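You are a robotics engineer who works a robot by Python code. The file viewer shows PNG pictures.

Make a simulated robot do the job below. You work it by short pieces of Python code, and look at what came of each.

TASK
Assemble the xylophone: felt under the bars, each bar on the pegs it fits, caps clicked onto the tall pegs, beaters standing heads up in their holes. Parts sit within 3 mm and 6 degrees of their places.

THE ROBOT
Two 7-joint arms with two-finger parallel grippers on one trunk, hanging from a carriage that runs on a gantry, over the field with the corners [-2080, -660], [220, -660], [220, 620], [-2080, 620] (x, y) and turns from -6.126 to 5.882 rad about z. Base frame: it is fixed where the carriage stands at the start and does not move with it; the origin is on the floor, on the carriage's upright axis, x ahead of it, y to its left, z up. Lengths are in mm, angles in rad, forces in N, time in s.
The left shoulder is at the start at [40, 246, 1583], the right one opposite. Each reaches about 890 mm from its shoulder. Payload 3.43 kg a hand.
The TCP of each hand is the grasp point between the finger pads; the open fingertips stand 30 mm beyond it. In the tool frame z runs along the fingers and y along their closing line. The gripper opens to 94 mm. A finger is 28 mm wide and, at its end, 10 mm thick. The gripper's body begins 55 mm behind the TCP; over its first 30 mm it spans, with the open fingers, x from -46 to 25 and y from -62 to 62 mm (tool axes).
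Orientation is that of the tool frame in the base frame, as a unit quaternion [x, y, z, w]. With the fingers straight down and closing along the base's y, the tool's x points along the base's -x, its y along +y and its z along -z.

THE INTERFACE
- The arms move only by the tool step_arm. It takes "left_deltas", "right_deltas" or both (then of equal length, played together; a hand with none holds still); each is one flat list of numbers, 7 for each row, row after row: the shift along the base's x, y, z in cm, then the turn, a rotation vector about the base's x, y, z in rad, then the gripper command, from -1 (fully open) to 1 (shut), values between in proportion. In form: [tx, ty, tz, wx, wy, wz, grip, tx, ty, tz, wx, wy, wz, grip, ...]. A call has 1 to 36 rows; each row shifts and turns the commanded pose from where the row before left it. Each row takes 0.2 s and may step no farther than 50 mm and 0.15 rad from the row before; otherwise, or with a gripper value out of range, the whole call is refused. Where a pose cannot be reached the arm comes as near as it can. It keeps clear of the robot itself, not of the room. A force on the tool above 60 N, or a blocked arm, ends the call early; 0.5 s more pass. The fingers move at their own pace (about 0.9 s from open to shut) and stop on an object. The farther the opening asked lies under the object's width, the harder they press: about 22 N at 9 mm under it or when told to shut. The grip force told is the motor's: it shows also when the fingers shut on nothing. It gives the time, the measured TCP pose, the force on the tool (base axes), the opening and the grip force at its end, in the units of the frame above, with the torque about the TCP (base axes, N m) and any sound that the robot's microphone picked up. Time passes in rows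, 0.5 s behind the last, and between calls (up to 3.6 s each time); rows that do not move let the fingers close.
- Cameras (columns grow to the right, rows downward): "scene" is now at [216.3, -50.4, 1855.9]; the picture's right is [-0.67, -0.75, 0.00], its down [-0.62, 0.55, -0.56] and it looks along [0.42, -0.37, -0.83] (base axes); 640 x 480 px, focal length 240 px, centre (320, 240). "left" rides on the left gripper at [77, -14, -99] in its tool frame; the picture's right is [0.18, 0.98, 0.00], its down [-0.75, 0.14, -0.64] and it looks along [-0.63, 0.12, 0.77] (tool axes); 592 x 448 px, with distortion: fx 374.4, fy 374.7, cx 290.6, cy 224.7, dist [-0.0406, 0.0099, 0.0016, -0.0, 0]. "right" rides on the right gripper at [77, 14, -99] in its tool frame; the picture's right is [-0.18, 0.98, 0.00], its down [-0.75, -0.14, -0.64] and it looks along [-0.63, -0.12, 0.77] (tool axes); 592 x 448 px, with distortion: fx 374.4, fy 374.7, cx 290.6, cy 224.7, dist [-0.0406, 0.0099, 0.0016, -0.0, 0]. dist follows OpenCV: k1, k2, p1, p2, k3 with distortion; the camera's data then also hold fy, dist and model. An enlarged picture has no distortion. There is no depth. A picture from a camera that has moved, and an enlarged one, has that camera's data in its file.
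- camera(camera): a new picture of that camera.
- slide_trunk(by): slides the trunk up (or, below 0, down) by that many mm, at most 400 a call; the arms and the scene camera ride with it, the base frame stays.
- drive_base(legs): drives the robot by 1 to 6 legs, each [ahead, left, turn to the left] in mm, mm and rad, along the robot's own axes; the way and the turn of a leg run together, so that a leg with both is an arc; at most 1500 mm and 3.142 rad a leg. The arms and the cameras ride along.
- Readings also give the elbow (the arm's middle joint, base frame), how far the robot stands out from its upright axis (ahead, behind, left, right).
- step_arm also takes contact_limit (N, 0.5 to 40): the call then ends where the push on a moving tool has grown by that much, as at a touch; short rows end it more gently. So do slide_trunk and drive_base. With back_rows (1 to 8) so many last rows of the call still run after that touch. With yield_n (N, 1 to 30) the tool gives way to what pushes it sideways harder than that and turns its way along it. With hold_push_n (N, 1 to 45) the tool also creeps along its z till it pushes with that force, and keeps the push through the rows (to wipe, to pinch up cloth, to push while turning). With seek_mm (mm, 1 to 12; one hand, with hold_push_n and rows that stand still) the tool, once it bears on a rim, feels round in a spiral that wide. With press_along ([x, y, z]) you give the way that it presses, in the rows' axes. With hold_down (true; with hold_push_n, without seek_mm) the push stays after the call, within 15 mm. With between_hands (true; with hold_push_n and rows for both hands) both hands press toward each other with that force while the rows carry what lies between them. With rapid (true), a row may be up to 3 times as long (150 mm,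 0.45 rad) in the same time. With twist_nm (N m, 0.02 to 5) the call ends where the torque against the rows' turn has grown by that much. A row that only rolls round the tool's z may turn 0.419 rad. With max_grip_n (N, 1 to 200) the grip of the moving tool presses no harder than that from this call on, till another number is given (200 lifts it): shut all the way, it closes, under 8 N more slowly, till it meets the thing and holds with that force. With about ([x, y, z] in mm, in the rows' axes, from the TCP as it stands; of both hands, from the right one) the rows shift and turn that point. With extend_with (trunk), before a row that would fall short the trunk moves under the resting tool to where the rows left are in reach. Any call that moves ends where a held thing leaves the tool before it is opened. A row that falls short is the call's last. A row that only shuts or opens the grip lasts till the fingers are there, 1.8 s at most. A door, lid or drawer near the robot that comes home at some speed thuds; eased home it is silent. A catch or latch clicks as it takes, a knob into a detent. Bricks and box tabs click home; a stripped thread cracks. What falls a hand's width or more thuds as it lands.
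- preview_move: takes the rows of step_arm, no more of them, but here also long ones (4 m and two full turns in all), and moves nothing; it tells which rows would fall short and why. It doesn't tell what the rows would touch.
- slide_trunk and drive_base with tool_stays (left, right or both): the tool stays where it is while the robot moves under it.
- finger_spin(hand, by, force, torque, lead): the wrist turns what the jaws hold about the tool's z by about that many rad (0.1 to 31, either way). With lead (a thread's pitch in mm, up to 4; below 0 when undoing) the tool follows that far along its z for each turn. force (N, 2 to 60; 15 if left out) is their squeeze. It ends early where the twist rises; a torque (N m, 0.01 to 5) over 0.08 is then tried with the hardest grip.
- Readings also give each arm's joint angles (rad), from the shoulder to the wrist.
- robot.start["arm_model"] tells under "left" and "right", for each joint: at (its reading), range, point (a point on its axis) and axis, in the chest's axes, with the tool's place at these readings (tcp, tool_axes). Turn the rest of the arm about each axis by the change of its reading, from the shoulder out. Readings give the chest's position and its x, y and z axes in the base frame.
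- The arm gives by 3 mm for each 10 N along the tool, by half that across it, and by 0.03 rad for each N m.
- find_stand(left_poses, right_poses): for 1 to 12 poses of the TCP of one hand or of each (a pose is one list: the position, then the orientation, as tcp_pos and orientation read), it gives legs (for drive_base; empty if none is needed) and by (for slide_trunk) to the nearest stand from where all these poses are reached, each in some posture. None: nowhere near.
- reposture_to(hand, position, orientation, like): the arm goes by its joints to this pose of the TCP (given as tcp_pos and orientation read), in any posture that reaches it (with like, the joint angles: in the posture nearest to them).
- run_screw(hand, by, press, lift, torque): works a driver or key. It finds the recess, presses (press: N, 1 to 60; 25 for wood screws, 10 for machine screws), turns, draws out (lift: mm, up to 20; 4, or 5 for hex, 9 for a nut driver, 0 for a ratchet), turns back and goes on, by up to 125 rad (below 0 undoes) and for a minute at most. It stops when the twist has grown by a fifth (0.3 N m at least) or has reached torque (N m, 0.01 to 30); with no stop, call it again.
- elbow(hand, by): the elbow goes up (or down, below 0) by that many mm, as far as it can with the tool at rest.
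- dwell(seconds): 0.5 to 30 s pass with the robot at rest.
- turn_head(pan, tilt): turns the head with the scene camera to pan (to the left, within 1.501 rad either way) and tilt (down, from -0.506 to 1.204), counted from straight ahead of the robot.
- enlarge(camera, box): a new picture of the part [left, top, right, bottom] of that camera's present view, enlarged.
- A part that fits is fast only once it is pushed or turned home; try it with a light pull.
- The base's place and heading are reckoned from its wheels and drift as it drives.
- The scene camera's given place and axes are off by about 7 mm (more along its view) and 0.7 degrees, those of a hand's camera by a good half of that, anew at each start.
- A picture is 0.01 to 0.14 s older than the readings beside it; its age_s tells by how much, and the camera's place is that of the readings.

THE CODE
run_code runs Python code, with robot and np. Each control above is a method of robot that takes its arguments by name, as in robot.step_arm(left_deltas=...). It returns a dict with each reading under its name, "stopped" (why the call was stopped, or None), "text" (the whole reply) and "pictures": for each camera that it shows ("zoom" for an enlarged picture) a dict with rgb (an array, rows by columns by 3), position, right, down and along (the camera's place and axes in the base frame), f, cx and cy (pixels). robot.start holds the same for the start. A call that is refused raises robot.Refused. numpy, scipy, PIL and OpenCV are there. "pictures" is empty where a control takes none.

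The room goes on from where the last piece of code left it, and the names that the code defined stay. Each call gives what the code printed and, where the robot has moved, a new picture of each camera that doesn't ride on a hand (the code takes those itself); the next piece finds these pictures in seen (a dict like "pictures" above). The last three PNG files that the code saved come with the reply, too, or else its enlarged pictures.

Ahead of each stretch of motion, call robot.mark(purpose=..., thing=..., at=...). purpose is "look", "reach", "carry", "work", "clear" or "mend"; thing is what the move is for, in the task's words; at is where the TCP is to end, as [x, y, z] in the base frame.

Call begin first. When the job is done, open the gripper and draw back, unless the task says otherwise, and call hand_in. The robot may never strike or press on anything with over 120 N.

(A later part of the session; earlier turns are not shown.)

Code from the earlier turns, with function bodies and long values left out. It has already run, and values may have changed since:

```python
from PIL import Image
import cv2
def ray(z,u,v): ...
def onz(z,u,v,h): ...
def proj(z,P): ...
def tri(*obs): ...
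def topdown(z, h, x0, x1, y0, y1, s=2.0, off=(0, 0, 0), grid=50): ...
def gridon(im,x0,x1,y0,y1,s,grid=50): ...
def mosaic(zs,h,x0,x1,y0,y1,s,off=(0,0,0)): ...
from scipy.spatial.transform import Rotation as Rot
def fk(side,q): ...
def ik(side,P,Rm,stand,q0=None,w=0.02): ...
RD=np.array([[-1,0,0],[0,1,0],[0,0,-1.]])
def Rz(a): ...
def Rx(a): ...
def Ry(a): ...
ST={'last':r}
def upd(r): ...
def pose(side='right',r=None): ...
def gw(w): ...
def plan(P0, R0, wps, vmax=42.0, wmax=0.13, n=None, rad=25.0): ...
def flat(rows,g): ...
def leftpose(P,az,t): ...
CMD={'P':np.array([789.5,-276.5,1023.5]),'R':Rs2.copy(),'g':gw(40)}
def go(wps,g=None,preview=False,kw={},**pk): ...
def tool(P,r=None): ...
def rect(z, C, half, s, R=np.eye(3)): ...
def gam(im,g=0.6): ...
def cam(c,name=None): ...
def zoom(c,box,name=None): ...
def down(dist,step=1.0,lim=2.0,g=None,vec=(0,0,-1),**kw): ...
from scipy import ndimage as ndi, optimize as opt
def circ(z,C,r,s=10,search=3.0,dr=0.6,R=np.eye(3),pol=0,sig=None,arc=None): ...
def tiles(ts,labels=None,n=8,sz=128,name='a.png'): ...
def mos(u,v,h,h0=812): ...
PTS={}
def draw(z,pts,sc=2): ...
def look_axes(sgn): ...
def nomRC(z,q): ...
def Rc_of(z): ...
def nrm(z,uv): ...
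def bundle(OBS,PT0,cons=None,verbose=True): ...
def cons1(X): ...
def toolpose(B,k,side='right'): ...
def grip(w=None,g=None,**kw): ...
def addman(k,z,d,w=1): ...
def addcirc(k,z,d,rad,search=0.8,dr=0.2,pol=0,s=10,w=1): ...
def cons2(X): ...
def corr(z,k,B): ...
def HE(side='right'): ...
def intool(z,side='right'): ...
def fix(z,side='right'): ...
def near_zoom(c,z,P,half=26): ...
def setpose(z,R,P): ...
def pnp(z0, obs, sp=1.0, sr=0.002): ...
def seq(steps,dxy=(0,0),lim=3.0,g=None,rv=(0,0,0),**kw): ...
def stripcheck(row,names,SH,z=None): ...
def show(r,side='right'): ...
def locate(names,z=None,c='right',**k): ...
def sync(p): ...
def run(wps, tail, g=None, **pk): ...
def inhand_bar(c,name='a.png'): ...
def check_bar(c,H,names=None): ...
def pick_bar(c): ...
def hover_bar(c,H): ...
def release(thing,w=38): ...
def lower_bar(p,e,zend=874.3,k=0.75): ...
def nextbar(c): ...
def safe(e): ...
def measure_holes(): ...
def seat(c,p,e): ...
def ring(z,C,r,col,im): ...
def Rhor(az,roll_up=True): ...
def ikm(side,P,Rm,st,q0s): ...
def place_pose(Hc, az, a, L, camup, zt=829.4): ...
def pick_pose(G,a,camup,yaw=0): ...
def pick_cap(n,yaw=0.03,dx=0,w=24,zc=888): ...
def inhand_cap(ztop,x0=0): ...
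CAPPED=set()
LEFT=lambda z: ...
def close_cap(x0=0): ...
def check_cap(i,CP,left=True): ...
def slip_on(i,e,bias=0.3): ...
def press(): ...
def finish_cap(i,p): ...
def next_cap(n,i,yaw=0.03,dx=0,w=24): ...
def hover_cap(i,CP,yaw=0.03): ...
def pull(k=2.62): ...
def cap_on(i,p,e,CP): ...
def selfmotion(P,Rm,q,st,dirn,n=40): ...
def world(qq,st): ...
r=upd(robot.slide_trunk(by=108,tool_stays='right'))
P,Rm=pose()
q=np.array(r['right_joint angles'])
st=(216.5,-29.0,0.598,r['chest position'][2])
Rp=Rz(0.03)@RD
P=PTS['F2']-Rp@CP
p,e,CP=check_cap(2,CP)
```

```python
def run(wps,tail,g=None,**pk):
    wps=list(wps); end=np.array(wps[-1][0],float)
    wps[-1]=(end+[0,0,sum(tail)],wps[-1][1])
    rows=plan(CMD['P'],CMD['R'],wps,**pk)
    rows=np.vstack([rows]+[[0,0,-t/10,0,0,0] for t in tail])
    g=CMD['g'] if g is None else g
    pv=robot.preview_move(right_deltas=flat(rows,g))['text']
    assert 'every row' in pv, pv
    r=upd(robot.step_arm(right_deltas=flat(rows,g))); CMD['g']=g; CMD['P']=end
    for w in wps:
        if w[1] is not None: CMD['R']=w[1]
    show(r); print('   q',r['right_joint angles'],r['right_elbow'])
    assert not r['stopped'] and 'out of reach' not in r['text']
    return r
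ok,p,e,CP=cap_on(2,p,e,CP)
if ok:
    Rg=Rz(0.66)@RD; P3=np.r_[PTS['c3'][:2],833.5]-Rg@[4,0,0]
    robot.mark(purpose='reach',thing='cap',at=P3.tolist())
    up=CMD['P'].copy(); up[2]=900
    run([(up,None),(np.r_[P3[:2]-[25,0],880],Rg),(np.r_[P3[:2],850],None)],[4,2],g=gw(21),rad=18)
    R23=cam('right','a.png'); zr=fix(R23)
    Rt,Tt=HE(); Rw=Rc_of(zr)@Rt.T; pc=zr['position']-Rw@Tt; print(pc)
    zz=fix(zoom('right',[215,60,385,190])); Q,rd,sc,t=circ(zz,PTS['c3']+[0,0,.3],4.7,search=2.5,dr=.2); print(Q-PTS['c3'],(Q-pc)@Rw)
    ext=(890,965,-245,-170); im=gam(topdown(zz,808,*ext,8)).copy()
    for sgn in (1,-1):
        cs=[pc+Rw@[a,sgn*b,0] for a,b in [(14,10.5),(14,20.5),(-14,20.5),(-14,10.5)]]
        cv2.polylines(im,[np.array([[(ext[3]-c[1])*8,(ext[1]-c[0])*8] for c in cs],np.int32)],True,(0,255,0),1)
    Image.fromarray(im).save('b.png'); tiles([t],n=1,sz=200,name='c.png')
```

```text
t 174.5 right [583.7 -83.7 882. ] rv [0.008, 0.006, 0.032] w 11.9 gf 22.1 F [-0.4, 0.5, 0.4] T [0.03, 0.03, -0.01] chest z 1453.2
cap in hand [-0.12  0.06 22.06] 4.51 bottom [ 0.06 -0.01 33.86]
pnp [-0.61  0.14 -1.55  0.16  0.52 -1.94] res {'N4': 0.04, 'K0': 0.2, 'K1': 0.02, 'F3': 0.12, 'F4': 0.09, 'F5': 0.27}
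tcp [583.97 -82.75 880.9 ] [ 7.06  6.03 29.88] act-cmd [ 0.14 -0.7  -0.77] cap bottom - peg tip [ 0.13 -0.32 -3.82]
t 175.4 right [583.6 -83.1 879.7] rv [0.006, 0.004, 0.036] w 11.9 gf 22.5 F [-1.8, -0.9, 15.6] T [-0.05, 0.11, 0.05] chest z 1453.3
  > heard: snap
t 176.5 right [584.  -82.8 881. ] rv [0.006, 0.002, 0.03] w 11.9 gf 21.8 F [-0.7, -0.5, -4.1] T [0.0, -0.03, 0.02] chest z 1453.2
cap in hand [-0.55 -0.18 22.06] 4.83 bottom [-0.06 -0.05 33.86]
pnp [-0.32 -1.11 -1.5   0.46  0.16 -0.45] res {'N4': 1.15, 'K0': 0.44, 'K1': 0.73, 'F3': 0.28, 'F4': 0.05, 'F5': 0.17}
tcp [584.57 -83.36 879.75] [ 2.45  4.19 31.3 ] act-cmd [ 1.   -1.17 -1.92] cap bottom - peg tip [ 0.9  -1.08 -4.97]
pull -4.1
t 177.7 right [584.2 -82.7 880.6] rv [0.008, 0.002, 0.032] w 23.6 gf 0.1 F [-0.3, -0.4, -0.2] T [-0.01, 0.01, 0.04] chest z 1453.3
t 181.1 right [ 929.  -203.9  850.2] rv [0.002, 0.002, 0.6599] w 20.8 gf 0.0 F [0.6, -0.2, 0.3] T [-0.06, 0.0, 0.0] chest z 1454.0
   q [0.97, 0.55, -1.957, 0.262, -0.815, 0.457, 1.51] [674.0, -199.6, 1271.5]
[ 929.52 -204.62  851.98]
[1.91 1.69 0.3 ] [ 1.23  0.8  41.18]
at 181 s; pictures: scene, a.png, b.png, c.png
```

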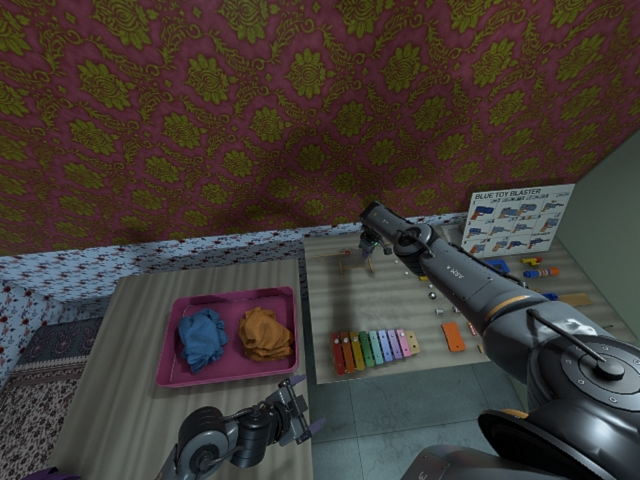

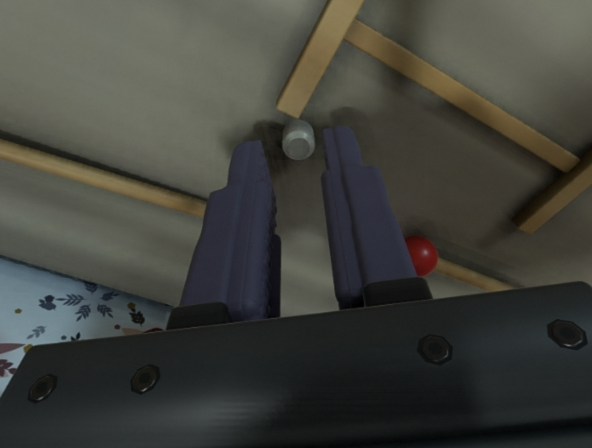

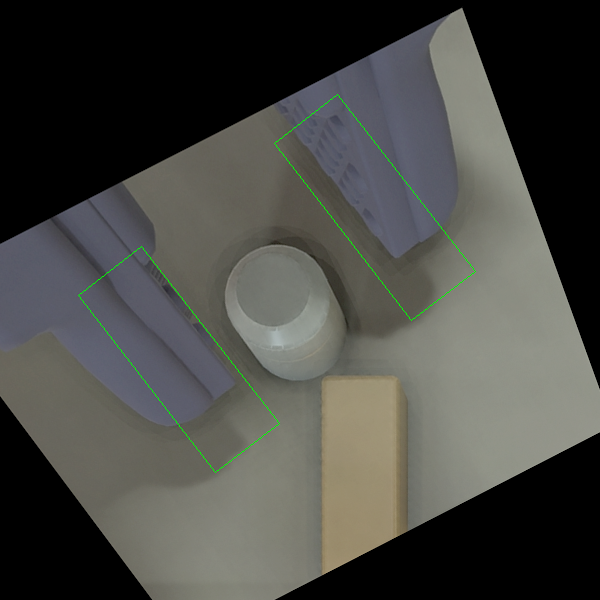

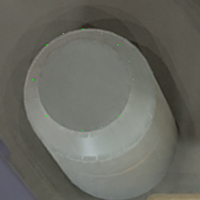

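```python
r=ST['last']; P,Rm=pose(); q=np.array(r['right_joint angles']); st=(216.5,-29.0,0.598,r['chest position'][2])
for dirn in (1,-1):
    print(dirn)
    for qq,el in selfmotion(P,Rm,q,st,dirn,30)[::3]: print(qq,el.round())
print(go([((931,-202.5,832),None)],preview=True))
print(go([((931,-202.5,832),None),((931,-202.5,900),None),((583,-115,900),Rz(.03)@RD),((583,-115,879),None)],preview=True))
```

```text
1
[ 0.97  0.54 -2.    0.25 -0.8   0.49  1.54] [ 674. -196. 1270.]
[ 1.04  0.62 -2.19  0.47 -0.65  0.5   1.76] [ 687. -219. 1292.]
[ 1.12  0.63 -2.46  0.59 -0.45  0.55  2.01] [ 696. -222. 1309.]
[ 1.18  0.6  -2.73  0.66 -0.21  0.58  2.27] [ 701. -216. 1319.]
[ 1.21  0.55 -2.98  0.67  0.04  0.59  2.53] [ 702. -205. 1322.]
[ 1.2   0.49 -3.22  0.64  0.29  0.58  2.8 ] [ 699. -195. 1316.]
[ 1.14  0.45 -3.44  0.55  0.54  0.53  3.08] [ 692. -191. 1302.]
[ 1.05  0.45 -3.63  0.37  0.74  0.47  3.36] [ 681. -203. 1282.]
[ 0.92  0.51 -3.56  0.11  0.79  0.58  3.45] [ 663. -236. 1256.]
[ 0.8   0.53 -3.28 -0.07  0.69  0.78  3.3 ] [ 641. -251. 1230.]
-1
[ 0.97  0.54 -2.    0.25 -0.8   0.49  1.54] [ 674. -196. 1270.]
[ 0.9   0.42 -2.14  0.   -0.75  0.69  1.6 ] [ 651. -168. 1242.]
[ 0.82  0.35 -2.35 -0.16 -0.58  0.89  1.82] [ 626. -165. 1215.]
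[ 0.73  0.35 -2.52 -0.27 -0.35  1.02  2.1 ] [ 607. -180. 1195.]
[ 0.67  0.38 -2.66 -0.31 -0.07  1.07  2.41] [ 598. -202. 1186.]
[ 0.66  0.43 -2.79 -0.3   0.21  1.05  2.72] [ 601. -225. 1189.]
[ 0.69  0.49 -2.97 -0.22  0.46  0.97  3.02] [ 615. -243. 1203.]
[ 0.78  0.53 -3.22 -0.1   0.65  0.82  3.26] [ 636. -251. 1224.]
[ 0.89  0.52 -3.5   0.06  0.78  0.63  3.43] [ 658. -242. 1250.]
[ 1.02  0.46 -3.66  0.31  0.77  0.47  3.41] [ 678. -210. 1276.]
every row is in reach
every row is in reach
at 181 s; pictures: scene
```

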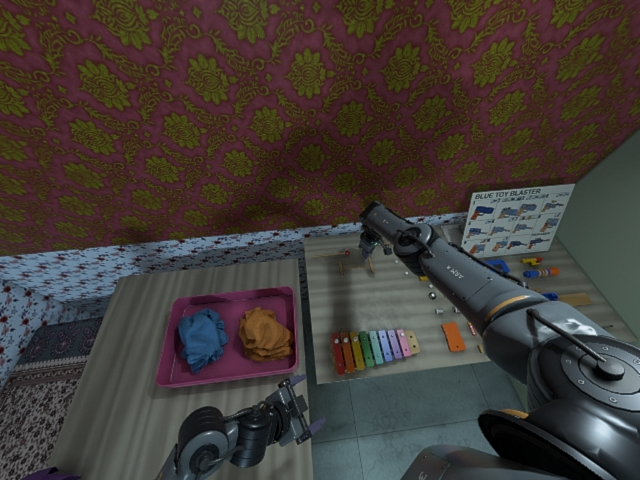

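```python
dxy=(Rw@np.array([-1.8,0.8,0]))[:2]
d=0.5*(850.2+852.0)-833.3
r=seq([2,4,4,3.5,2.5,d-16],dxy,3.0)
assert not r['stopped']
OFF=np.array([0,0,0.7])
CP,t,zz=close_cap(3.0)
R24=cam('right'); Image.fromarray(R24['rgb']).save('d.png')
OFF=np.array([0,0,0.]); OFFP=np.array([0.2,-0.4,-0.8])
hover_cap(3,CP)
p,e,CP=check_cap(3,CP)
```

```text
t 182.8 right [ 929.5 -202.2  832.3] rv [0.002, 0.0, 0.6618] w 20.8 gf 0.2 F [0.2, 0.0, 1.0] T [0.01, 0.01, -0.01] chest z 1452.6
t 183.6 right [ 929.7 -202.3  832.4] rv [0.002, 0.0, 0.6618] w 12.2 gf 21.8 F [-0.5, -0.9, -0.2] T [0.0, 0.01, -0.01] chest z 1452.6
cap in hand [ 3.94  0.19 21.67] 4.87 bottom [ 4.43 -0.01 33.47]
t 187.1 right [ 589.1 -116.1  890.9] rv [0.004, 0.002, 0.028] w 12.1 gf 21.4 F [-0.2, 0.0, -0.7] T [0.02, -0.03, -0.02] chest z 1452.2
   q [0.379, 1.018, -1.19, 1.934, -1.026, -0.731, 2.719] [611.1, -386.4, 1266.3]
cap in hand [ 4.34 -0.04 21.67] 4.47 bottom [ 4.37 -0.03 33.47]
pnp [-2.17 -0.95 -0.09 -0.74  1.11 -0.26] res {'K0': 0.76, 'K1': 0.9, 'K2': 0.26, 'F4': 0.08, 'F5': 0.27, 'F6': 0.14}
tcp [ 586.81 -115.42  890.7 ] [-0.59  2.82 27.08] act-cmd [-0.21 -0.72  2.13] cap bottom - peg tip [-0.45 -0.33  6.4 ]
at 187 s; pictures: scene, c.png, a.png, b.png
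```

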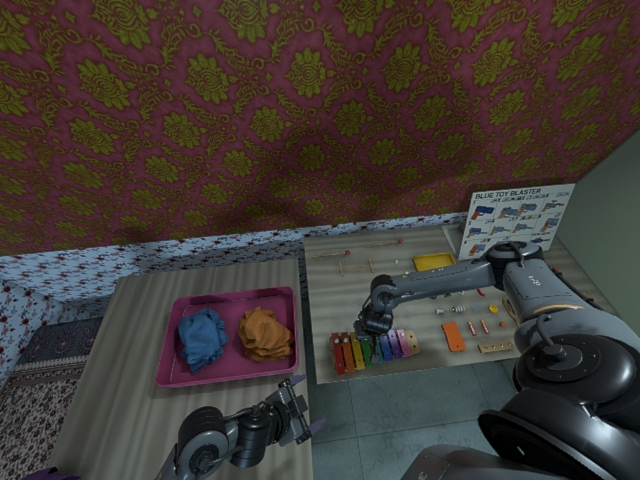

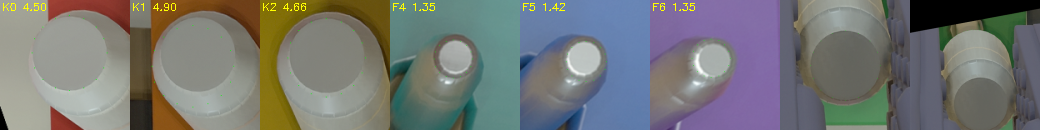

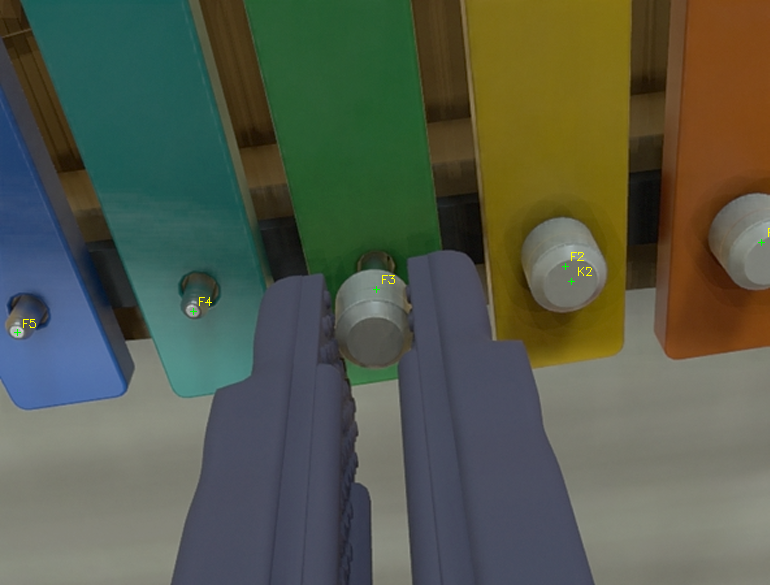

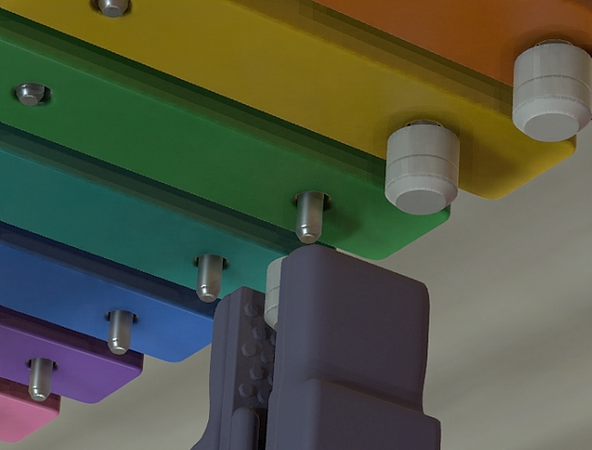

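```python
_pnp=pnp
def pnp(z0,obs,sp=np.array([2,2,1.]),sr=np.array([.002,.002,.01])): return _pnp(z0,obs,sp,sr)
FR=[n for n in PTS if n[0] in 'NFKH' and n[1].isdigit()]
def retrack(p,Rw,z):
    z0=fix(z); Rt,Tt=HE(); R0_=Rc_of(z0)@Rt.T; p0=z0['position']-R0_@Tt
    p0=(p0+pose()[0])/2; dth=Rot.from_matrix(R0_@Rw.T).as_rotvec()[2]
    for n in [n for n in PTS if n[0] in 'NFKH' and n[1].isdigit()]:
        v=Rz(dth)@(PTS[n]-p); PTS[n]=np.r_[p0[:2]+v[:2],PTS[n][2]]
    print('frame moved',(p0-p)[:2],round(dth,4))
z=cam('right'); p,Rw,_,_=locate(['K0','K1','K2','F4','F5','F6','N4','N5'],z,search=2.5)
retrack(p,Rw,z)
p,e,CP=check_cap(3,CP)
```

```text
pnp [-2.79 -1.21  0.08 -0.12  0.29  3.08] res {'K0': 0.07, 'K1': 0.05, 'K2': 0.07, 'F4': 0.29, 'F5': 0.06, 'F6': 0.03}
frame moved [2.8  0.14] -0.0031
cap in hand [ 4.34 -0.04 21.67] 4.47 bottom [ 4.37 -0.03 33.47]
pnp [ 0.02 -1.03  0.01  0.43 -0.18  0.84] res {'N5': 0.11, 'K0': 0.05, 'K1': 0.11, 'K2': 0.13, 'F4': 0.18, 'F5': 0.11, 'F6': 0.07}
tcp [ 589.13 -115.31  890.89] [ 0.55  1.51 28.18] act-cmd [ 2.11 -0.61  2.32] cap bottom - peg tip [-0.89 -0.33  6.58]
at 187 s; pictures: c.png, a.png, b.png
```

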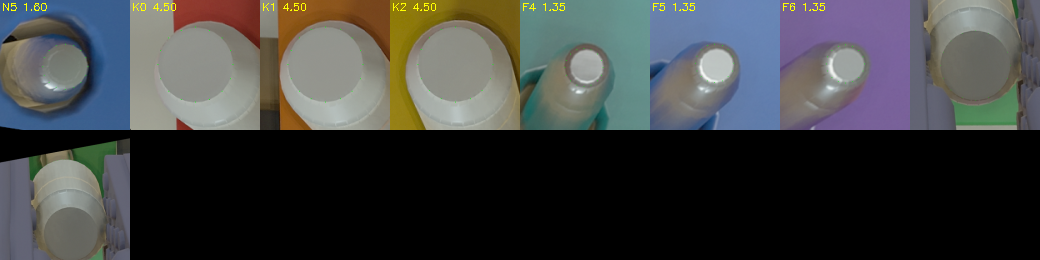

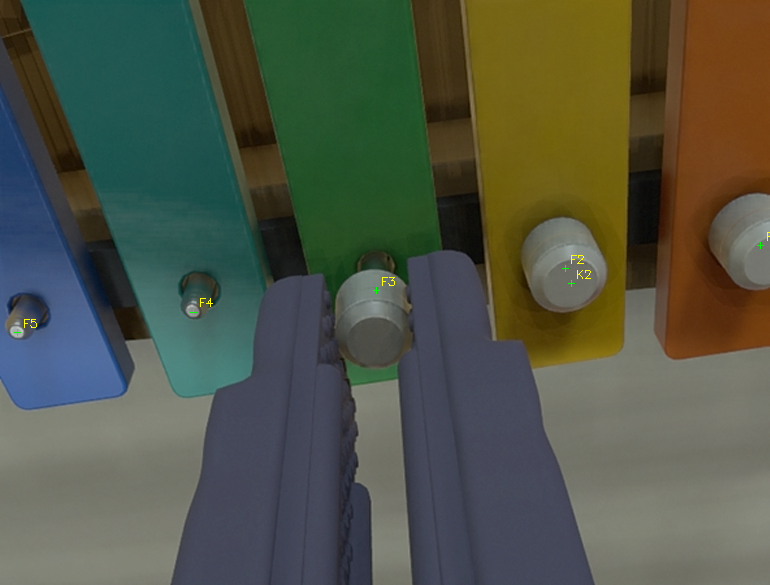

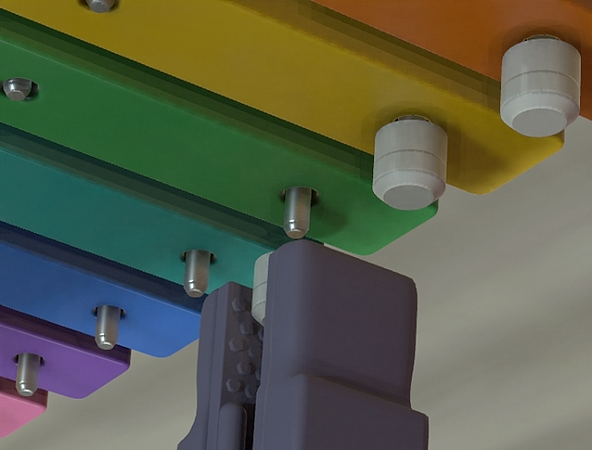

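```python
CMD['P']=p.copy(); OFF=np.zeros(3); OFFP=np.zeros(3)
_pull=pull
def pull():
    fz=_pull(2.85)
    if fz>-1.0: fz=_pull(2.6)
    return fz
def finish_cap(i,p):
    CAPPED.add(i); PTS['K%d'%i]=PTS['F%d'%i]+[0,0,5.6]
    release('cap',w=24); CMD['P']=(CMD['P']+pose()[0])/2; CMD['P'][2]=pose()[0][2]
ok,p,e,CP=cap_on(3,p,e,CP)
if ok: p,e,CP=next_cap('c4',4)
```

```text
t 189.4 right [ 588.9 -115.8  879.8] rv [0.004, 0.002, 0.028] w 12.1 gf 22.2 F [-0.4, -0.4, -0.7] T [0.04, 0.04, 0.0] chest z 1452.2
  > stopped in row 9 (right hand): the force on the tool changed by as much as was asked; the commanded pose now lies on the row's line, as far along as the tool got
cap in hand [ 4.32 -0.04 21.67] 4.47 bottom [ 4.45 -0.01 33.47]
pnp [ 1.87 -1.45 -0.51 -0.63 -0.14  0.45] res {'N5': 0.18, 'K0': 0.06, 'K1': 0.07, 'K2': 0.1, 'F4': 0.16, 'F5': 0.07, 'F6': 0.14}
tcp [ 590.32 -115.21  879.44] [ 0.98  3.04 27.76] act-cmd [ 0.21 -0.2  -0.36] cap bottom - peg tip [ 0.17 -0.22 -4.85]
t 190.5 right [ 590.1 -115.7  878.5] rv [0.0, 0.004, 0.03] w 12.2 gf 22.3 F [-3.0, -1.3, 14.5] T [-0.05, 0.11, 0.03] chest z 1452.3
  > heard: snap
t 191.5 right [ 589.8 -115.8  878.6] rv [0.002, -0.002, 0.028] w 12.1 gf 22.3 F [0.4, -0.2, -3.8] T [0.01, -0.05, -0.02] chest z 1452.2
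cap in hand [ 3.67 -0.04 21.67] 4.85 bottom [ 4.28  0.04 33.47]
pnp [ 0.64 -0.99 -1.1  -0.1   0.42  1.67] res {'N5': 0.18, 'K1': 0.08, 'K2': 0.1, 'F4': 0.13, 'F5': 0.06, 'F6': 0.12}
tcp [ 589.89 -115.13  877.91] [-0.1   1.1  28.18] act-cmd [ 0.23  0.08 -1.89] cap bottom - peg tip [-0.03 -0.16 -6.39]
pull -3.8
t 192.3 right [ 588.5 -114.4  881. ] rv [0.002, -0.002, 0.03] w 24.0 gf 0.0 F [-0.4, -0.4, 0.3] T [0.02, -0.02, -0.01] chest z 1452.2
t 195.8 right [ 883.3 -327.1  831.3] rv [0.002, -0.002, 0.028] w 24.0 gf 0.0 F [0.4, 0.9, -0.1] T [0.0, 0.0, 0.03] chest z 1451.4
   q [0.675, 0.852, -1.199, 0.478, -0.922, 0.049, 1.67] [654.8, -315.1, 1268.3]
t 196.5 right [ 883.3 -327.   831.4] rv [0.002, -0.002, 0.028] w 12.0 gf 22.2 F [0.4, 1.1, 0.9] T [-0.05, -0.03, 0.02] chest z 1451.4
cap in hand [-2.53 -0.13 20.72] 4.84 bottom [-1.95 -0.06 32.52]
t 199.6 right [ 583.2 -147.8  885.2] rv [0.002, -0.002, 0.03] w 12.0 gf 22.6 F [0.6, -0.1, 1.0] T [0.04, 0.03, 0.0] chest z 1451.3
   q [0.297, 1.1, -1.176, 1.965, -0.918, -0.721, 2.632] [602.8, -414.5, 1281.7]
cap in hand [-2.16 -0.06 20.72] 4.53 bottom [-1.94 -0.05 32.52]
pnp [ 0.7  -1.47 -0.77  0.23 -0.39  0.2 ] res {'N5': 0.08, 'N6': 0.05, 'K1': 0.07, 'K2': 0.25, 'K3': 0.14, 'F5': 0.13, 'F6': 0.09, 'K7': 0.3}
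tcp [ 583.54 -148.18  885.64] [ 0.08  2.43 29.69] act-cmd [ 0.78  0.   -1.17] cap bottom - peg tip [0.7 0.  2.3]
at 200 s; pictures: scene, c.png, a.png, b.png
```

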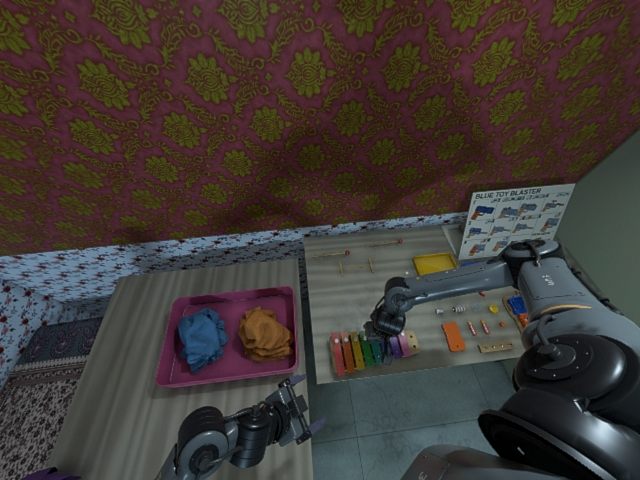

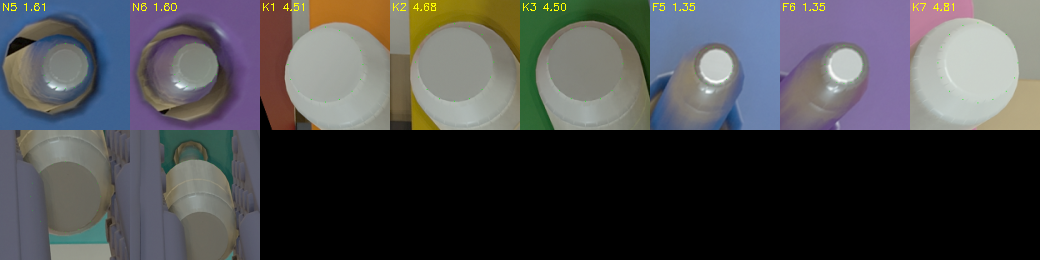

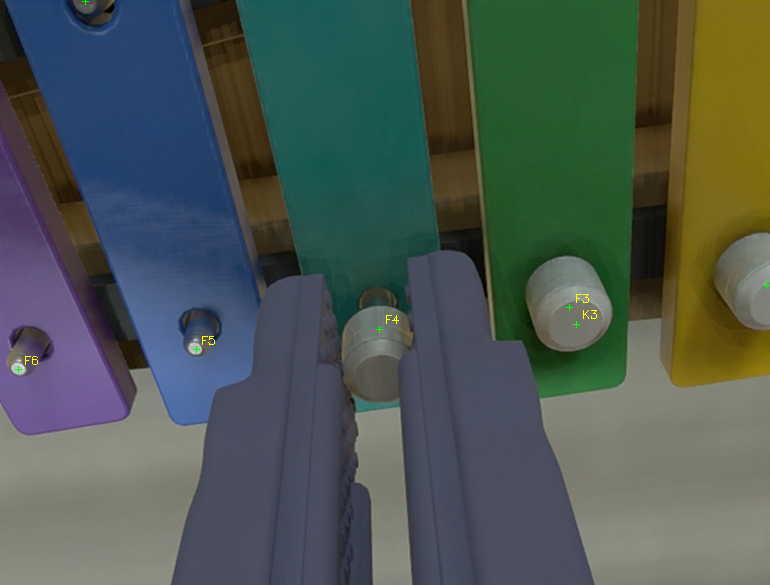

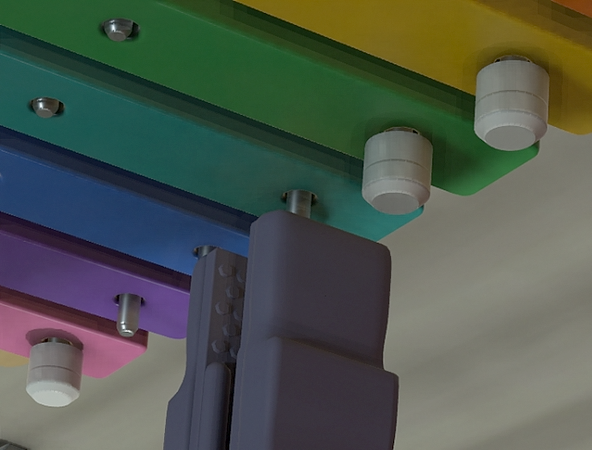

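```python
_pull0=_pull
def pull():
    fz=_pull0(3.1)
    if fz>-1.0: fz=_pull0(2.6)
    return fz
OFF=np.array([-0.6,0.6,-1.2]); OFFP=np.array([1,-0.6,0])
ok,p,e,CP=cap_on(4,p,e,CP)
if ok:
    p,e,CP=next_cap('c5',5)
    ok,p,e,CP=cap_on(5,p,e,CP)
    if ok: p,e,CP=next_cap('c6',6)
```

```text
t 201.5 right [ 581.6 -147.3  878.8] rv [0.002, -0.002, 0.028] w 12.0 gf 21.9 F [0.3, 0.3, 1.9] T [0.02, -0.03, 0.0] chest z 1451.3
cap in hand [-2.16 -0.05 20.72] 4.53 bottom [-1.91 -0.05 32.52]
pnp [ 0.49 -1.1  -0.27 -0.3  -0.56  2.15] res {'N5': 0.08, 'N6': 0.03, 'K1': 0.1, 'K2': 0.21, 'K3': 0.15, 'F5': 0.15, 'F6': 0.09, 'K7': 0.32}
tcp [ 582.9  -148.48  878.09] [ 1.28  1.59 29.81] act-cmd [ 0.59 -0.3  -1.13] cap bottom - peg tip [ 0.05 -0.26 -5.25]
t 202.4 right [ 581.8 -148.8  876.8] rv [0.004, -0.002, 0.03] w 12.0 gf 22.0 F [0.4, -0.4, 15.0] T [-0.02, -0.03, -0.01] chest z 1451.4
  > heard: snap
t 203.5 right [ 581.7 -148.8  876.8] rv [0.002, -0.004, 0.028] w 12.0 gf 22.2 F [1.9, 1.2, -0.6] T [0.06, -0.08, 0.02] chest z 1451.2
t 204.6 right [ 580.4 -149.3  876.5] rv [0.0, -0.002, 0.026] w 12.0 gf 21.6 F [1.9, -0.9, -3.1] T [0.01, -0.07, -0.01] chest z 1451.3
cap in hand [-2.18 -0.05 20.72] 4.52 bottom [-1.92 -0.05 32.52]
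pnp [ 0.52  0.06 -1.32  0.2   0.73  6.18] res {'N5': 0.12, 'N6': 0.09, 'K2': 0.02, 'K3': 0.13, 'F5': 0.12, 'F6': 0.11, 'K7': 0.29}
tcp [ 583.22 -148.38  876.25] [ 1.06 -0.99 33.38] act-cmd [ 0.56 -0.31 -2.97] cap bottom - peg tip [ 0.47 -0.15 -7.09]
pull -3.1
t 205.6 right [ 580.8 -148.2  878.3] rv [0.0, -0.002, 0.026] w 24.3 gf 0.1 F [0.4, -0.2, 0.1] T [-0.01, -0.06, 0.02] chest z 1451.3
t 208.7 right [ 827.2 -357.6  835.1] rv [0.002, 0.0, 0.028] w 24.3 gf 0.1 F [1.2, 0.5, 1.0] T [0.03, -0.02, 0.0] chest z 1454.4
   q [0.435, 1.101, -1.124, 0.958, -0.817, -0.019, 1.873] [624.9, -398.1, 1297.5]
t 209.5 right [ 827.  -357.7  835. ] rv [0.002, 0.0, 0.028] w 12.0 gf 22.1 F [0.0, 0.2, -0.5] T [0.01, -0.01, 0.02] chest z 1454.4
cap in hand [-0.02  0.01 23.88] 4.83 bottom [ 0.55 -0.04 35.68]
t 212.4 right [ 584.3 -182.5  890.3] rv [0.002, 0.0, 0.028] w 12.0 gf 22.1 F [0.4, -0.1, 0.5] T [0.01, 0.01, 0.04] chest z 1454.9
   q [0.234, 1.192, -1.162, 1.995, -0.827, -0.682, 2.56] [599.0, -435.6, 1307.7]
cap in hand [ 0.41 -0.07 23.88] 4.47 bottom [ 0.51 -0.03 35.68]
pnp [ 1.72 -0.2   0.37  0.29 -0.5   4.1 ] res {'N6': 0.07, 'N7': 0.04, 'K2': 0.1, 'K3': 0.1, 'K4': 0.18, 'F6': 0.12, 'K7': 0.69}
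tcp [ 585.64 -180.71  890.4 ] [ 2.31  1.87 33.48] act-cmd [ 1.67  0.43 -0.79] cap bottom - peg tip [1.24 0.52 3.9 ]
t 214.4 right [ 582.1 -181.5  882. ] rv [0.002, 0.0, 0.028] w 12.0 gf 22.2 F [-0.2, -0.1, 1.1] T [0.0, 0.01, -0.02] chest z 1454.9
cap in hand [ 0.42 -0.09 23.88] 4.47 bottom [ 0.52 -0.04 35.68]
pnp [ 1.48 -0.58  0.11  0.26 -0.4   4.73] res {'N6': 0.07, 'N7': 0.01, 'K2': 0.19, 'K3': 0.22, 'K4': 0.18, 'F6': 0.14, 'K7': 0.62}
tcp [ 584.44 -181.09  881.87] [ 2.48  1.39 33.26] act-cmd [ 1.42  0.52 -0.11] cap bottom - peg tip [ 0.05  0.14 -4.62]
t 215.3 right [ 582.7 -181.4  881.1] rv [0.0, 0.002, 0.03] w 12.0 gf 22.2 F [-1.6, -1.3, 14.6] T [-0.02, 0.06, -0.02] chest z 1454.3
  > heard: snap
t 216.4 right [ 582.7 -181.5  881.1] rv [0.0, 0.0, 0.028] w 11.9 gf 22.3 F [0.6, 0.5, -3.3] T [-0.02, -0.01, -0.03] chest z 1454.2
cap in hand [ 0.27 -0.03 23.88] 4.48 bottom [ 0.43  0.03 35.68]
pnp [ 1.21  0.36 -0.61 -0.19 -0.14  5.21] res {'N6': 0.05, 'N7': 0.05, 'K3': 0.16, 'K4': 0.11, 'F6': 0.15, 'K7': 0.64}
tcp [ 584.6  -181.32  879.8 ] [ 0.3   1.07 32.53] act-cmd [ 1.81  0.49 -2.18] cap bottom - peg tip [ 0.31 -0.16 -6.69]
pull -3.3
t 217.2 right [ 582.8 -181.6  881.9] rv [0.0, 0.0, 0.028] w 23.9 gf 0.0 F [0.0, -0.6, 0.3] T [0.03, 0.02, 0.02] chest z 1454.3
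t 220.4 right [ 758.  -436.4  833.1] rv [0.0, 0.0, 0.028] w 23.9 gf 0.0 F [-0.3, 0.5, -0.3] T [0.01, 0.0, 0.04] chest z 1454.2
   q [0.161, 1.285, -1.124, 1.161, -0.586, 0.059, 1.955] [593.9, -452.4, 1337.3]
t 221.2 right [ 757.9 -436.4  833.1] rv [0.0, 0.0, 0.028] w 12.1 gf 22.1 F [0.2, -0.3, 0.6] T [-0.03, 0.0, 0.01] chest z 1454.2
cap in hand [-1.6  -0.19 22.45] 4.83 bottom [-1.22 -0.02 34.25]
t 223.9 right [ 581.5 -214.7  887.7] rv [0.0, -0.002, 0.026] w 12.1 gf 22.0 F [0.4, 0.0, -0.1] T [-0.01, 0.01, -0.01] chest z 1453.9
   q [0.166, 1.274, -1.168, 2.011, -0.71, -0.646, 2.484] [594.2, -450.0, 1332.7]
cap in hand [-1.22 -0.04 22.45] 4.47 bottom [-1.13 -0.03 34.25]
pnp [ 1.79  0.03 -0.16  0.72 -0.42  4.12] res {'N6': 0.2, 'N7': 0.1, 'K3': 0.3, 'K4': 0.21, 'K5': 0.06}
tcp [ 582.52 -212.72  888.47] [ 0.49 -0.41 31.34] act-cmd [ 1.21  1.51 -1.28] cap bottom - peg tip [0.73 1.52 3.42]
at 224 s; pictures: scene, c.png, a.png, b.png
```

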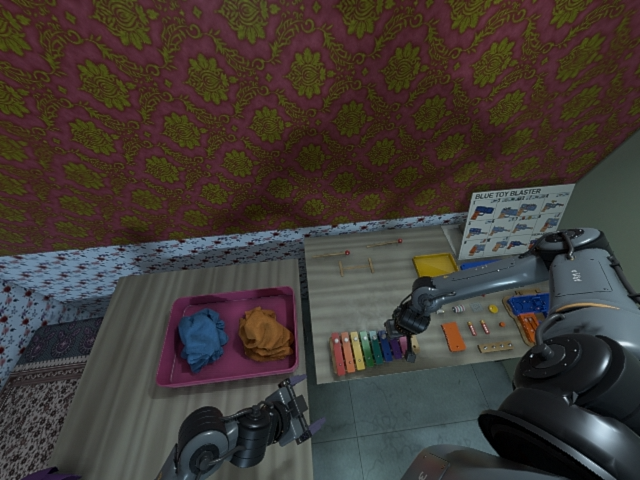

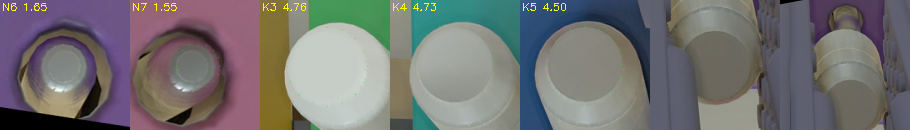

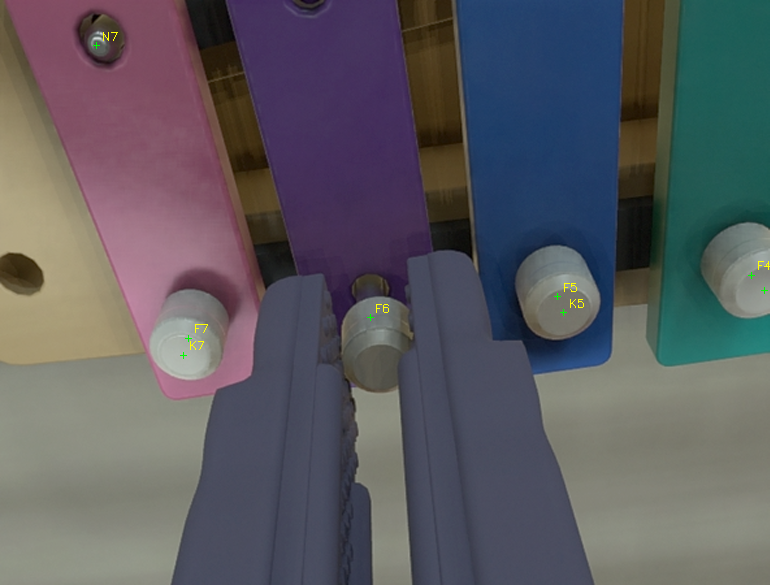

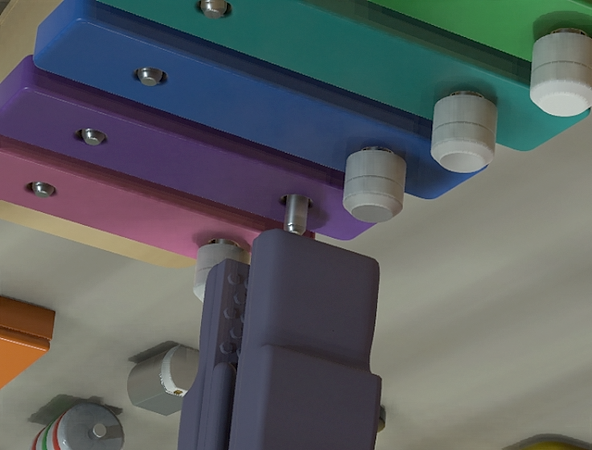

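```python
ok,p,e,CP=cap_on(6,p,e,CP)
print(ok)
z=cam('right'); p,Rw,Rc,Pc=locate(['N6','N7','K4','K5','K3'],z,search=2.5); 
zz=setpose(near_zoom('right',setpose(z,Rc,Pc),PTS['H1'],37),Rc,Pc); Q,rd,sc,t=circ(zz,PTS['H1'],4.6,search=2,dr=0.2); print('H1',Q-PTS['H1'])
retrack(p,Rw,z); print(PTS['H0'],PTS['H1'],PTS['F0'],PTS['F7'])
Image.fromarray(z['rgb']).save('a.png')
ZS4=zoom('scene',[305,228,425,285],'b.png')
```

```text
t 225.6 right [ 582.  -215.5  881.6] rv [0.004, 0.0, 0.028] w 12.1 gf 21.7 F [-1.4, 2.2, 0.2] T [0.09, 0.02, 0.0] chest z 1454.7
cap in hand [-1.22 -0.03 22.45] 4.47 bottom [-1.08 -0.01 34.25]
pnp [ 2.03  0.49 -1.34  0.33 -0.03  2.6 ] res {'N6': 0.22, 'N7': 0.08, 'K3': 0.15, 'K4': 0.24, 'K5': 0.09}
tcp [ 582.04 -214.89  880.4 ] [ 3.39  2.79 31.05] act-cmd [ 1.21  0.72 -0.63] cap bottom - peg tip [ 0.09 -0.54 -4.65]
t 226.5 right [ 580.2 -215.2  879.9] rv [0.008, 0.002, 0.026] w 12.2 gf 21.7 F [-4.0, 3.4, 15.1] T [0.11, 0.07, -0.03] chest z 1454.8
  > heard: snap
t 227.6 right [ 580.1 -215.4  880. ] rv [0.008, 0.002, 0.026] w 12.1 gf 22.1 F [-0.9, 3.4, 1.2] T [0.09, 0.1, 0.01] chest z 1454.7
t 228.7 right [ 581.1 -215.8  881.3] rv [0.0, -0.002, 0.03] w 12.1 gf 21.6 F [1.0, -1.8, -3.8] T [-0.07, -0.01, 0.02] chest z 1454.7
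cap in hand [-1.2  -0.05 22.45] 4.48 bottom [-1.05 -0.03 34.25]
pnp [ 1.23  1.01 -0.54 -0.58  0.23 17.59] res {'N6': 0.08, 'N7': 0.83, 'K4': 0.16, 'K5': 0.5}
tcp [ 581.73 -214.92  880.49] [-1.53 -0.07 45.02] act-cmd [ 1.63 -0.34 -0.55] cap bottom - peg tip [-0.15 -0.73 -4.57]
pull -3.8
False
pnp [ 1.7   2.53 -2.22  0.15  0.32  5.46] res {'N6': 0.1, 'N7': 0.05, 'K4': 0.12, 'K5': 0.14}
H1 [ 0.45 -0.23  0.  ]
frame moved [-1.36 -2.26] -0.0055
[ 541.14 -286.52  829.4 ] [ 572.8  -285.74  829.4 ] [587.98 -18.28 850.69] [ 580.5  -249.49  850.6 ]
at 229 s; pictures: scene, c.png, a.png, b.png
```

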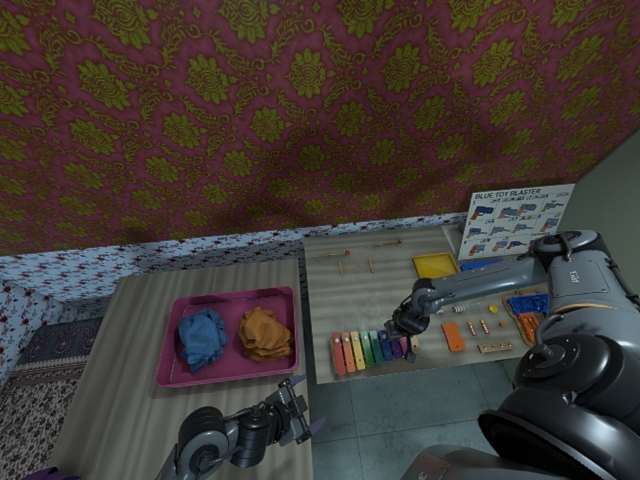

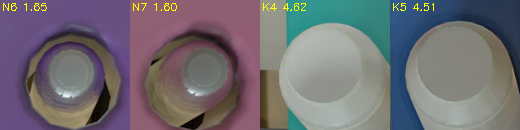

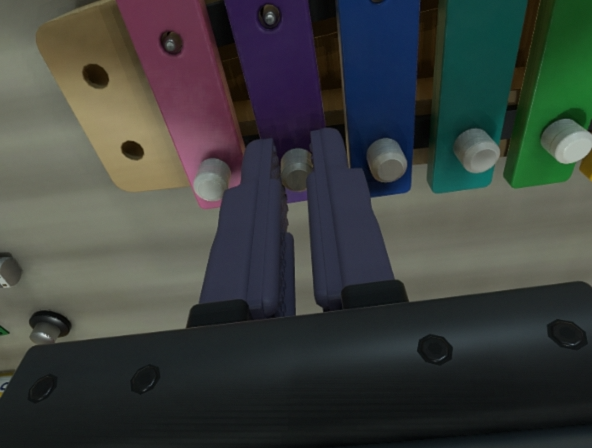

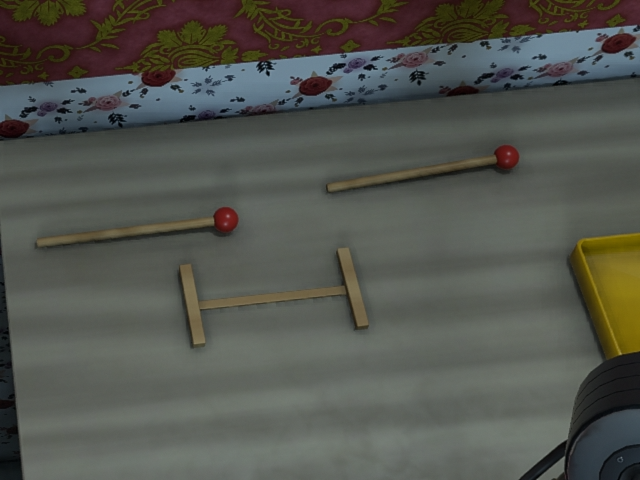

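```python
robot.mark(purpose='clear',thing='cap',at=[581,-215.5,905])
r=seq([1.5,1.2],(0,0),None); r=grip(w=22)
CAPPED.add(6); PTS['K6']=PTS['F6']+[0,0,5.6]
CMD['P']=pose()[0].copy()
BEAT={'B':(np.array([980.1,-219,803.]),np.array([987.8,-377,809.4])),'A':(np.array([954.5,33.2,803.]),np.array([955.2,-124.3,809.4]))}
LG=95.; ZS=25.0
def beater_pick(k,tilt):
    tip,head=BEAT[k]; u=(head-tip)/np.linalg.norm(head-tip)
    zt=np.array([np.sin(tilt),0,-np.cos(tilt)]); zt-=u*(zt@u); zt/=np.linalg.norm(zt)
    R=np.c_[u,np.cross(zt,u),zt]; return tip+u*LG-zt*ZS,R
def beater_place(Hc,az,zt,tipt=None):
    R=Rhor(az); tipt=np.array([-LG,0,ZS]) if tipt is None else tipt
    return np.r_[Hc[:2],zt]-R@tipt,R
def longrows(poses,P0,R0):
    rows=[]
    for P,R in poses:
        rows.append(np.r_[(np.array(P)-P0)/10,Rot.from_matrix(R@R0.T).as_rotvec()]); P0,R0=np.array(P),R
    return np.array(rows)
zc=ST['last']['chest position'][2]
for zpick in (1345,):
  for zplace in (1500,1560):
    for az in (0.0,0.4,0.8):
        a=np.array([0,0,zc-zpick]); b=np.array([0,0,zc-zplace])
        PB,RB=beater_pick('B',0.08); PA,RA=beater_pick('A',0.04)
        P1,R1_=beater_place(PTS['H1'],az,836); P0_,R0_=beater_place(PTS['H0'],az,836)
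        S=[(CMD['P']+[0,0,30],CMD['R']),(PB+a+[0,0,55],RB),(PB+a,RB),(P1+b+[0,0,40],R1_),(P1+b-[0,0,32],R1_),(P1+b-[0,0,32]-R1_[:,2]*35,R1_)]
        print(zpick,zplace,az,robot.preview_move(right_deltas=flat(longrows(S,CMD['P'],CMD['R']),gw(22)))['text'][:330])
```

```text
t 229.3 right [ 579.9 -215.3  879.5] rv [0.0, -0.002, 0.028] w 12.1 gf 21.7 F [1.1, -1.7, 0.5] T [-0.06, -0.04, 0.02] chest z 1454.8
t 230.2 right [ 579.6 -214.7  880. ] rv [0.0, -0.002, 0.028] w 22.2 gf 0.1 F [0.4, 0.3, -0.2] T [0.0, -0.03, -0.01] chest z 1454.7
1345 1500 0.0 right hand would fall short: row 4, 5, 6 (row 4: joint 3, 5 at its end (1 is at the shoulder); short by 178.0 mm and 0.82 rad; another posture of the arm reaches the last pose; with extend_with the robot looks for a place from which the rows are in reach)
1345 1500 0.4 every row is in reach
1345 1500 0.8 every row is in reach
1345 1560 0.0 right hand would fall short: row 4, 5, 6 (row 4: joint 3, 5 at its end (1 is at the shoulder); short by 169.0 mm and 0.768 rad; another posture of the arm reaches the last pose; with extend_with the robot looks for a place from which the rows are in reach)
1345 1560 0.4 every row is in reach
1345 1560 0.8 right hand would fall short: row 6 (row 6: the arm is stretched; short by 13.0 mm and 0.0 rad; the last pose is in reach with the trunk moved by -100.0 mm; with extend_with the robot looks for a place from which the rows are in reach)
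at 230 s; pictures: scene
```

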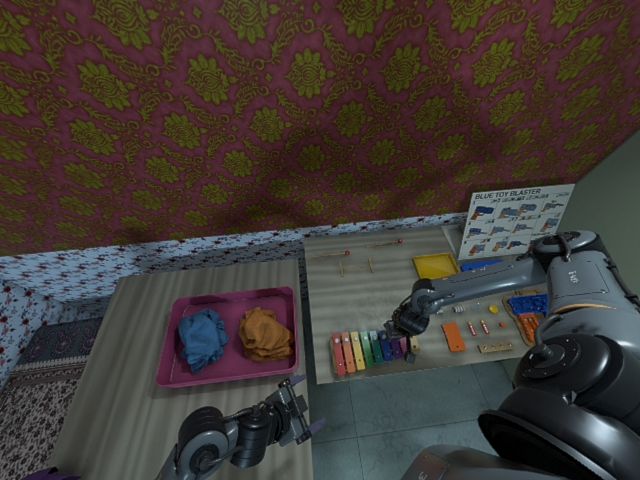

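```python
PB,RB=beater_pick('B',0.08); print(PB)
robot.mark(purpose='reach',thing='beater',at=PB.tolist())
hov=PB-RB[:,2]*55
wps=[(CMD['P']+[0,0,45],None),(hov+[0,0,110],RB)]
print(go(wps,preview=True))
r=go(wps,g=gw(24)); print(r['right_joint angles'],r['right_elbow'])
assert not r['stopped'] and 'out of reach' not in r['text']
r=upd(robot.slide_trunk(by=-110)); show(r); CMD['P']=CMD['P']-[0,0,110]
R25=cam('right','a.png'); Z25=zoom('right',[190,0,430,300],'b.png')
```

```text
[ 982.68 -312.9   831.74]
every row is in reach
t 233.8 right [ 982.  -312.5  997.3] rv [-0.0895, -0.0291, 1.6179] w 24.1 gf 0.0 F [-0.4, -0.5, -0.1] T [-0.01, 0.0, 0.01] chest z 1454.7
   cmd [ 978.18 -310.9   996.52] [-0.0944, -0.0336, 1.6199] 15 rows
[0.99, 0.976, -1.127, 0.578, -1.206, -0.169, 0.052] [692.3, -325.3, 1347.3]
t 235.7 right [ 982.4 -313.5  886. ] rv [-0.0894, -0.0291, 1.6165] w 24.1 gf 0.1 F [0.7, 0.1, 0.0] T [-0.03, -0.02, 0.0] chest z 1341.8
at 236 s; pictures: scene, a.png, b.png
```

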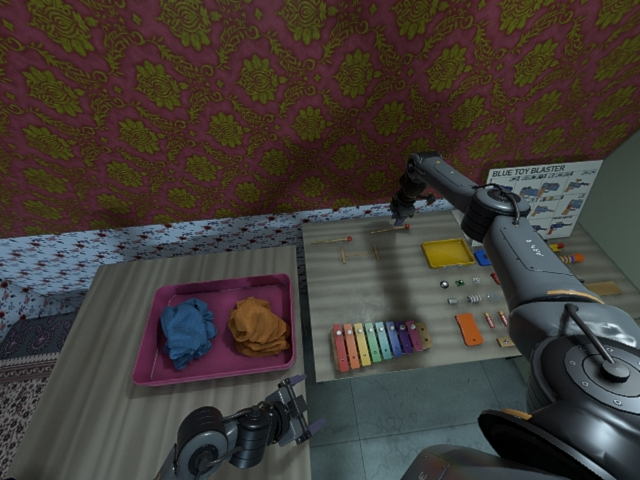

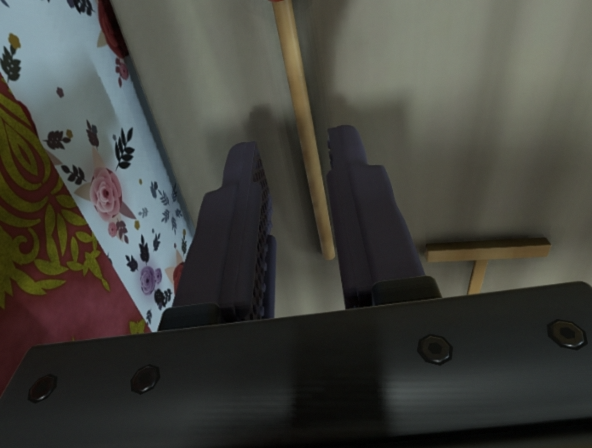

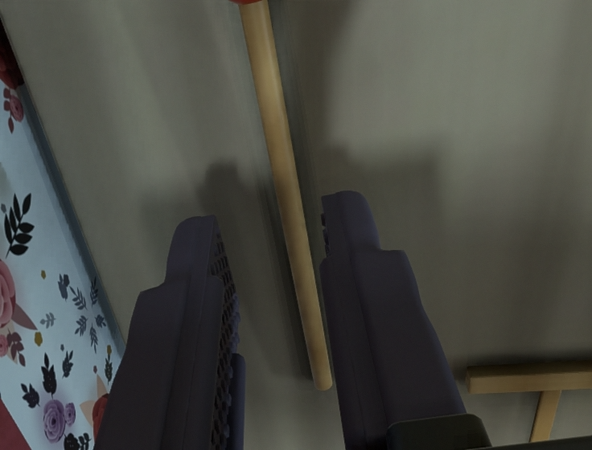

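```python
def camtool(z):
    zr=fix(z); Rt,Tt=HE(); Rw=Rc_of(zr)@Rt.T; return zr['position']-Rw@Tt,Rw
def shaft_fit(zr,tip,head,s0=8,s1=140,rad=4.0):
    u=(head-tip)/np.linalg.norm(head-tip); out=[]
    for s in np.linspace(s0,s1,24):
        C=tip+u*s; v=C-zr['position']; n=np.cross(u,v); n/=np.linalg.norm(n)
        if n[0]<0: n=-n
        t=np.linspace(-9,9,361); pts=C+t[:,None]*n
        prof=0
        for ds in np.linspace(-1.5,1.5,7):
            uv=proj(zr,pts+u*ds); f=zr['rgb'].astype(float)
            g=np.log(f[...,0]+10)-np.log(f[...,2]+10); prof=prof+ndi.map_coordinates(g,[uv[:,1],uv[:,0]],order=1,mode='nearest')
        d=ndi.gaussian_filter1d(prof,3,order=1); a=t[d.argmax()]; b=t[d.argmin()]
        out.append((s,(a+b)/2,b-a))
    return np.array(out)
zr=fix(Z25); tip,head=BEAT['B']
o=shaft_fit(zr,tip,head); print(o[::3].T); ok=abs(o[:,2]-np.median(o[:,2]))<0.6; k=np.polyfit(o[ok,0],o[ok,1],1); print(k,np.median(o[:,2]))
pc,Rw=camtool(R25); print(pc,pose()[0])
Zt=zoom('right',[300,235,360,280]); zt_=fix(Zt); im=gam(Zt['rgb']).copy()
u=(head-tip)/np.linalg.norm(head-tip); nx=np.cross([0,0,1.],u); nx/=np.linalg.norm(nx); up_=np.cross(u,nx)
th=np.linspace(0,2*np.pi,40)
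for ds,col in [(0,(0,255,0)),(-3,(255,0,0))]:
    for uu,vv in proj(zt_,tip+nx*k[1]+u*ds+4*np.outer(np.cos(th),nx)+4*np.outer(np.sin(th),up_)): cv2.circle(im,(int(uu),int(vv)),1,col,-1)
Image.fromarray(im).save('a.png')
Zh=zoom('right',[250,0,320,52]); zh=fix(Zh); im=gam(Zh['rgb']).copy()
for uu,vv in proj(zh,head+nx*(k[1]+158*k[0])+10.5*np.outer(np.cos(th),nx)+10.5*np.outer(np.sin(th),u)): cv2.circle(im,(int(uu),int(vv)),1,(0,255,0),-1)
Image.fromarray(im).save('b.png')
```

```text
[[  8.    25.22  42.43  59.65  76.87  94.09 111.3  128.52]
 [ -1.42  -1.22  -1.1   -0.9   -0.65  -0.45  -0.12   0.05]
 [  7.85   7.95   8.     8.     8.     8.1    8.05   8.  ]]
[ 0.01 -1.6 ] 8.0
[ 981.93 -314.02  886.75] [ 982.4 -313.5  886. ]
at 236 s; pictures: a.png, b.png
```

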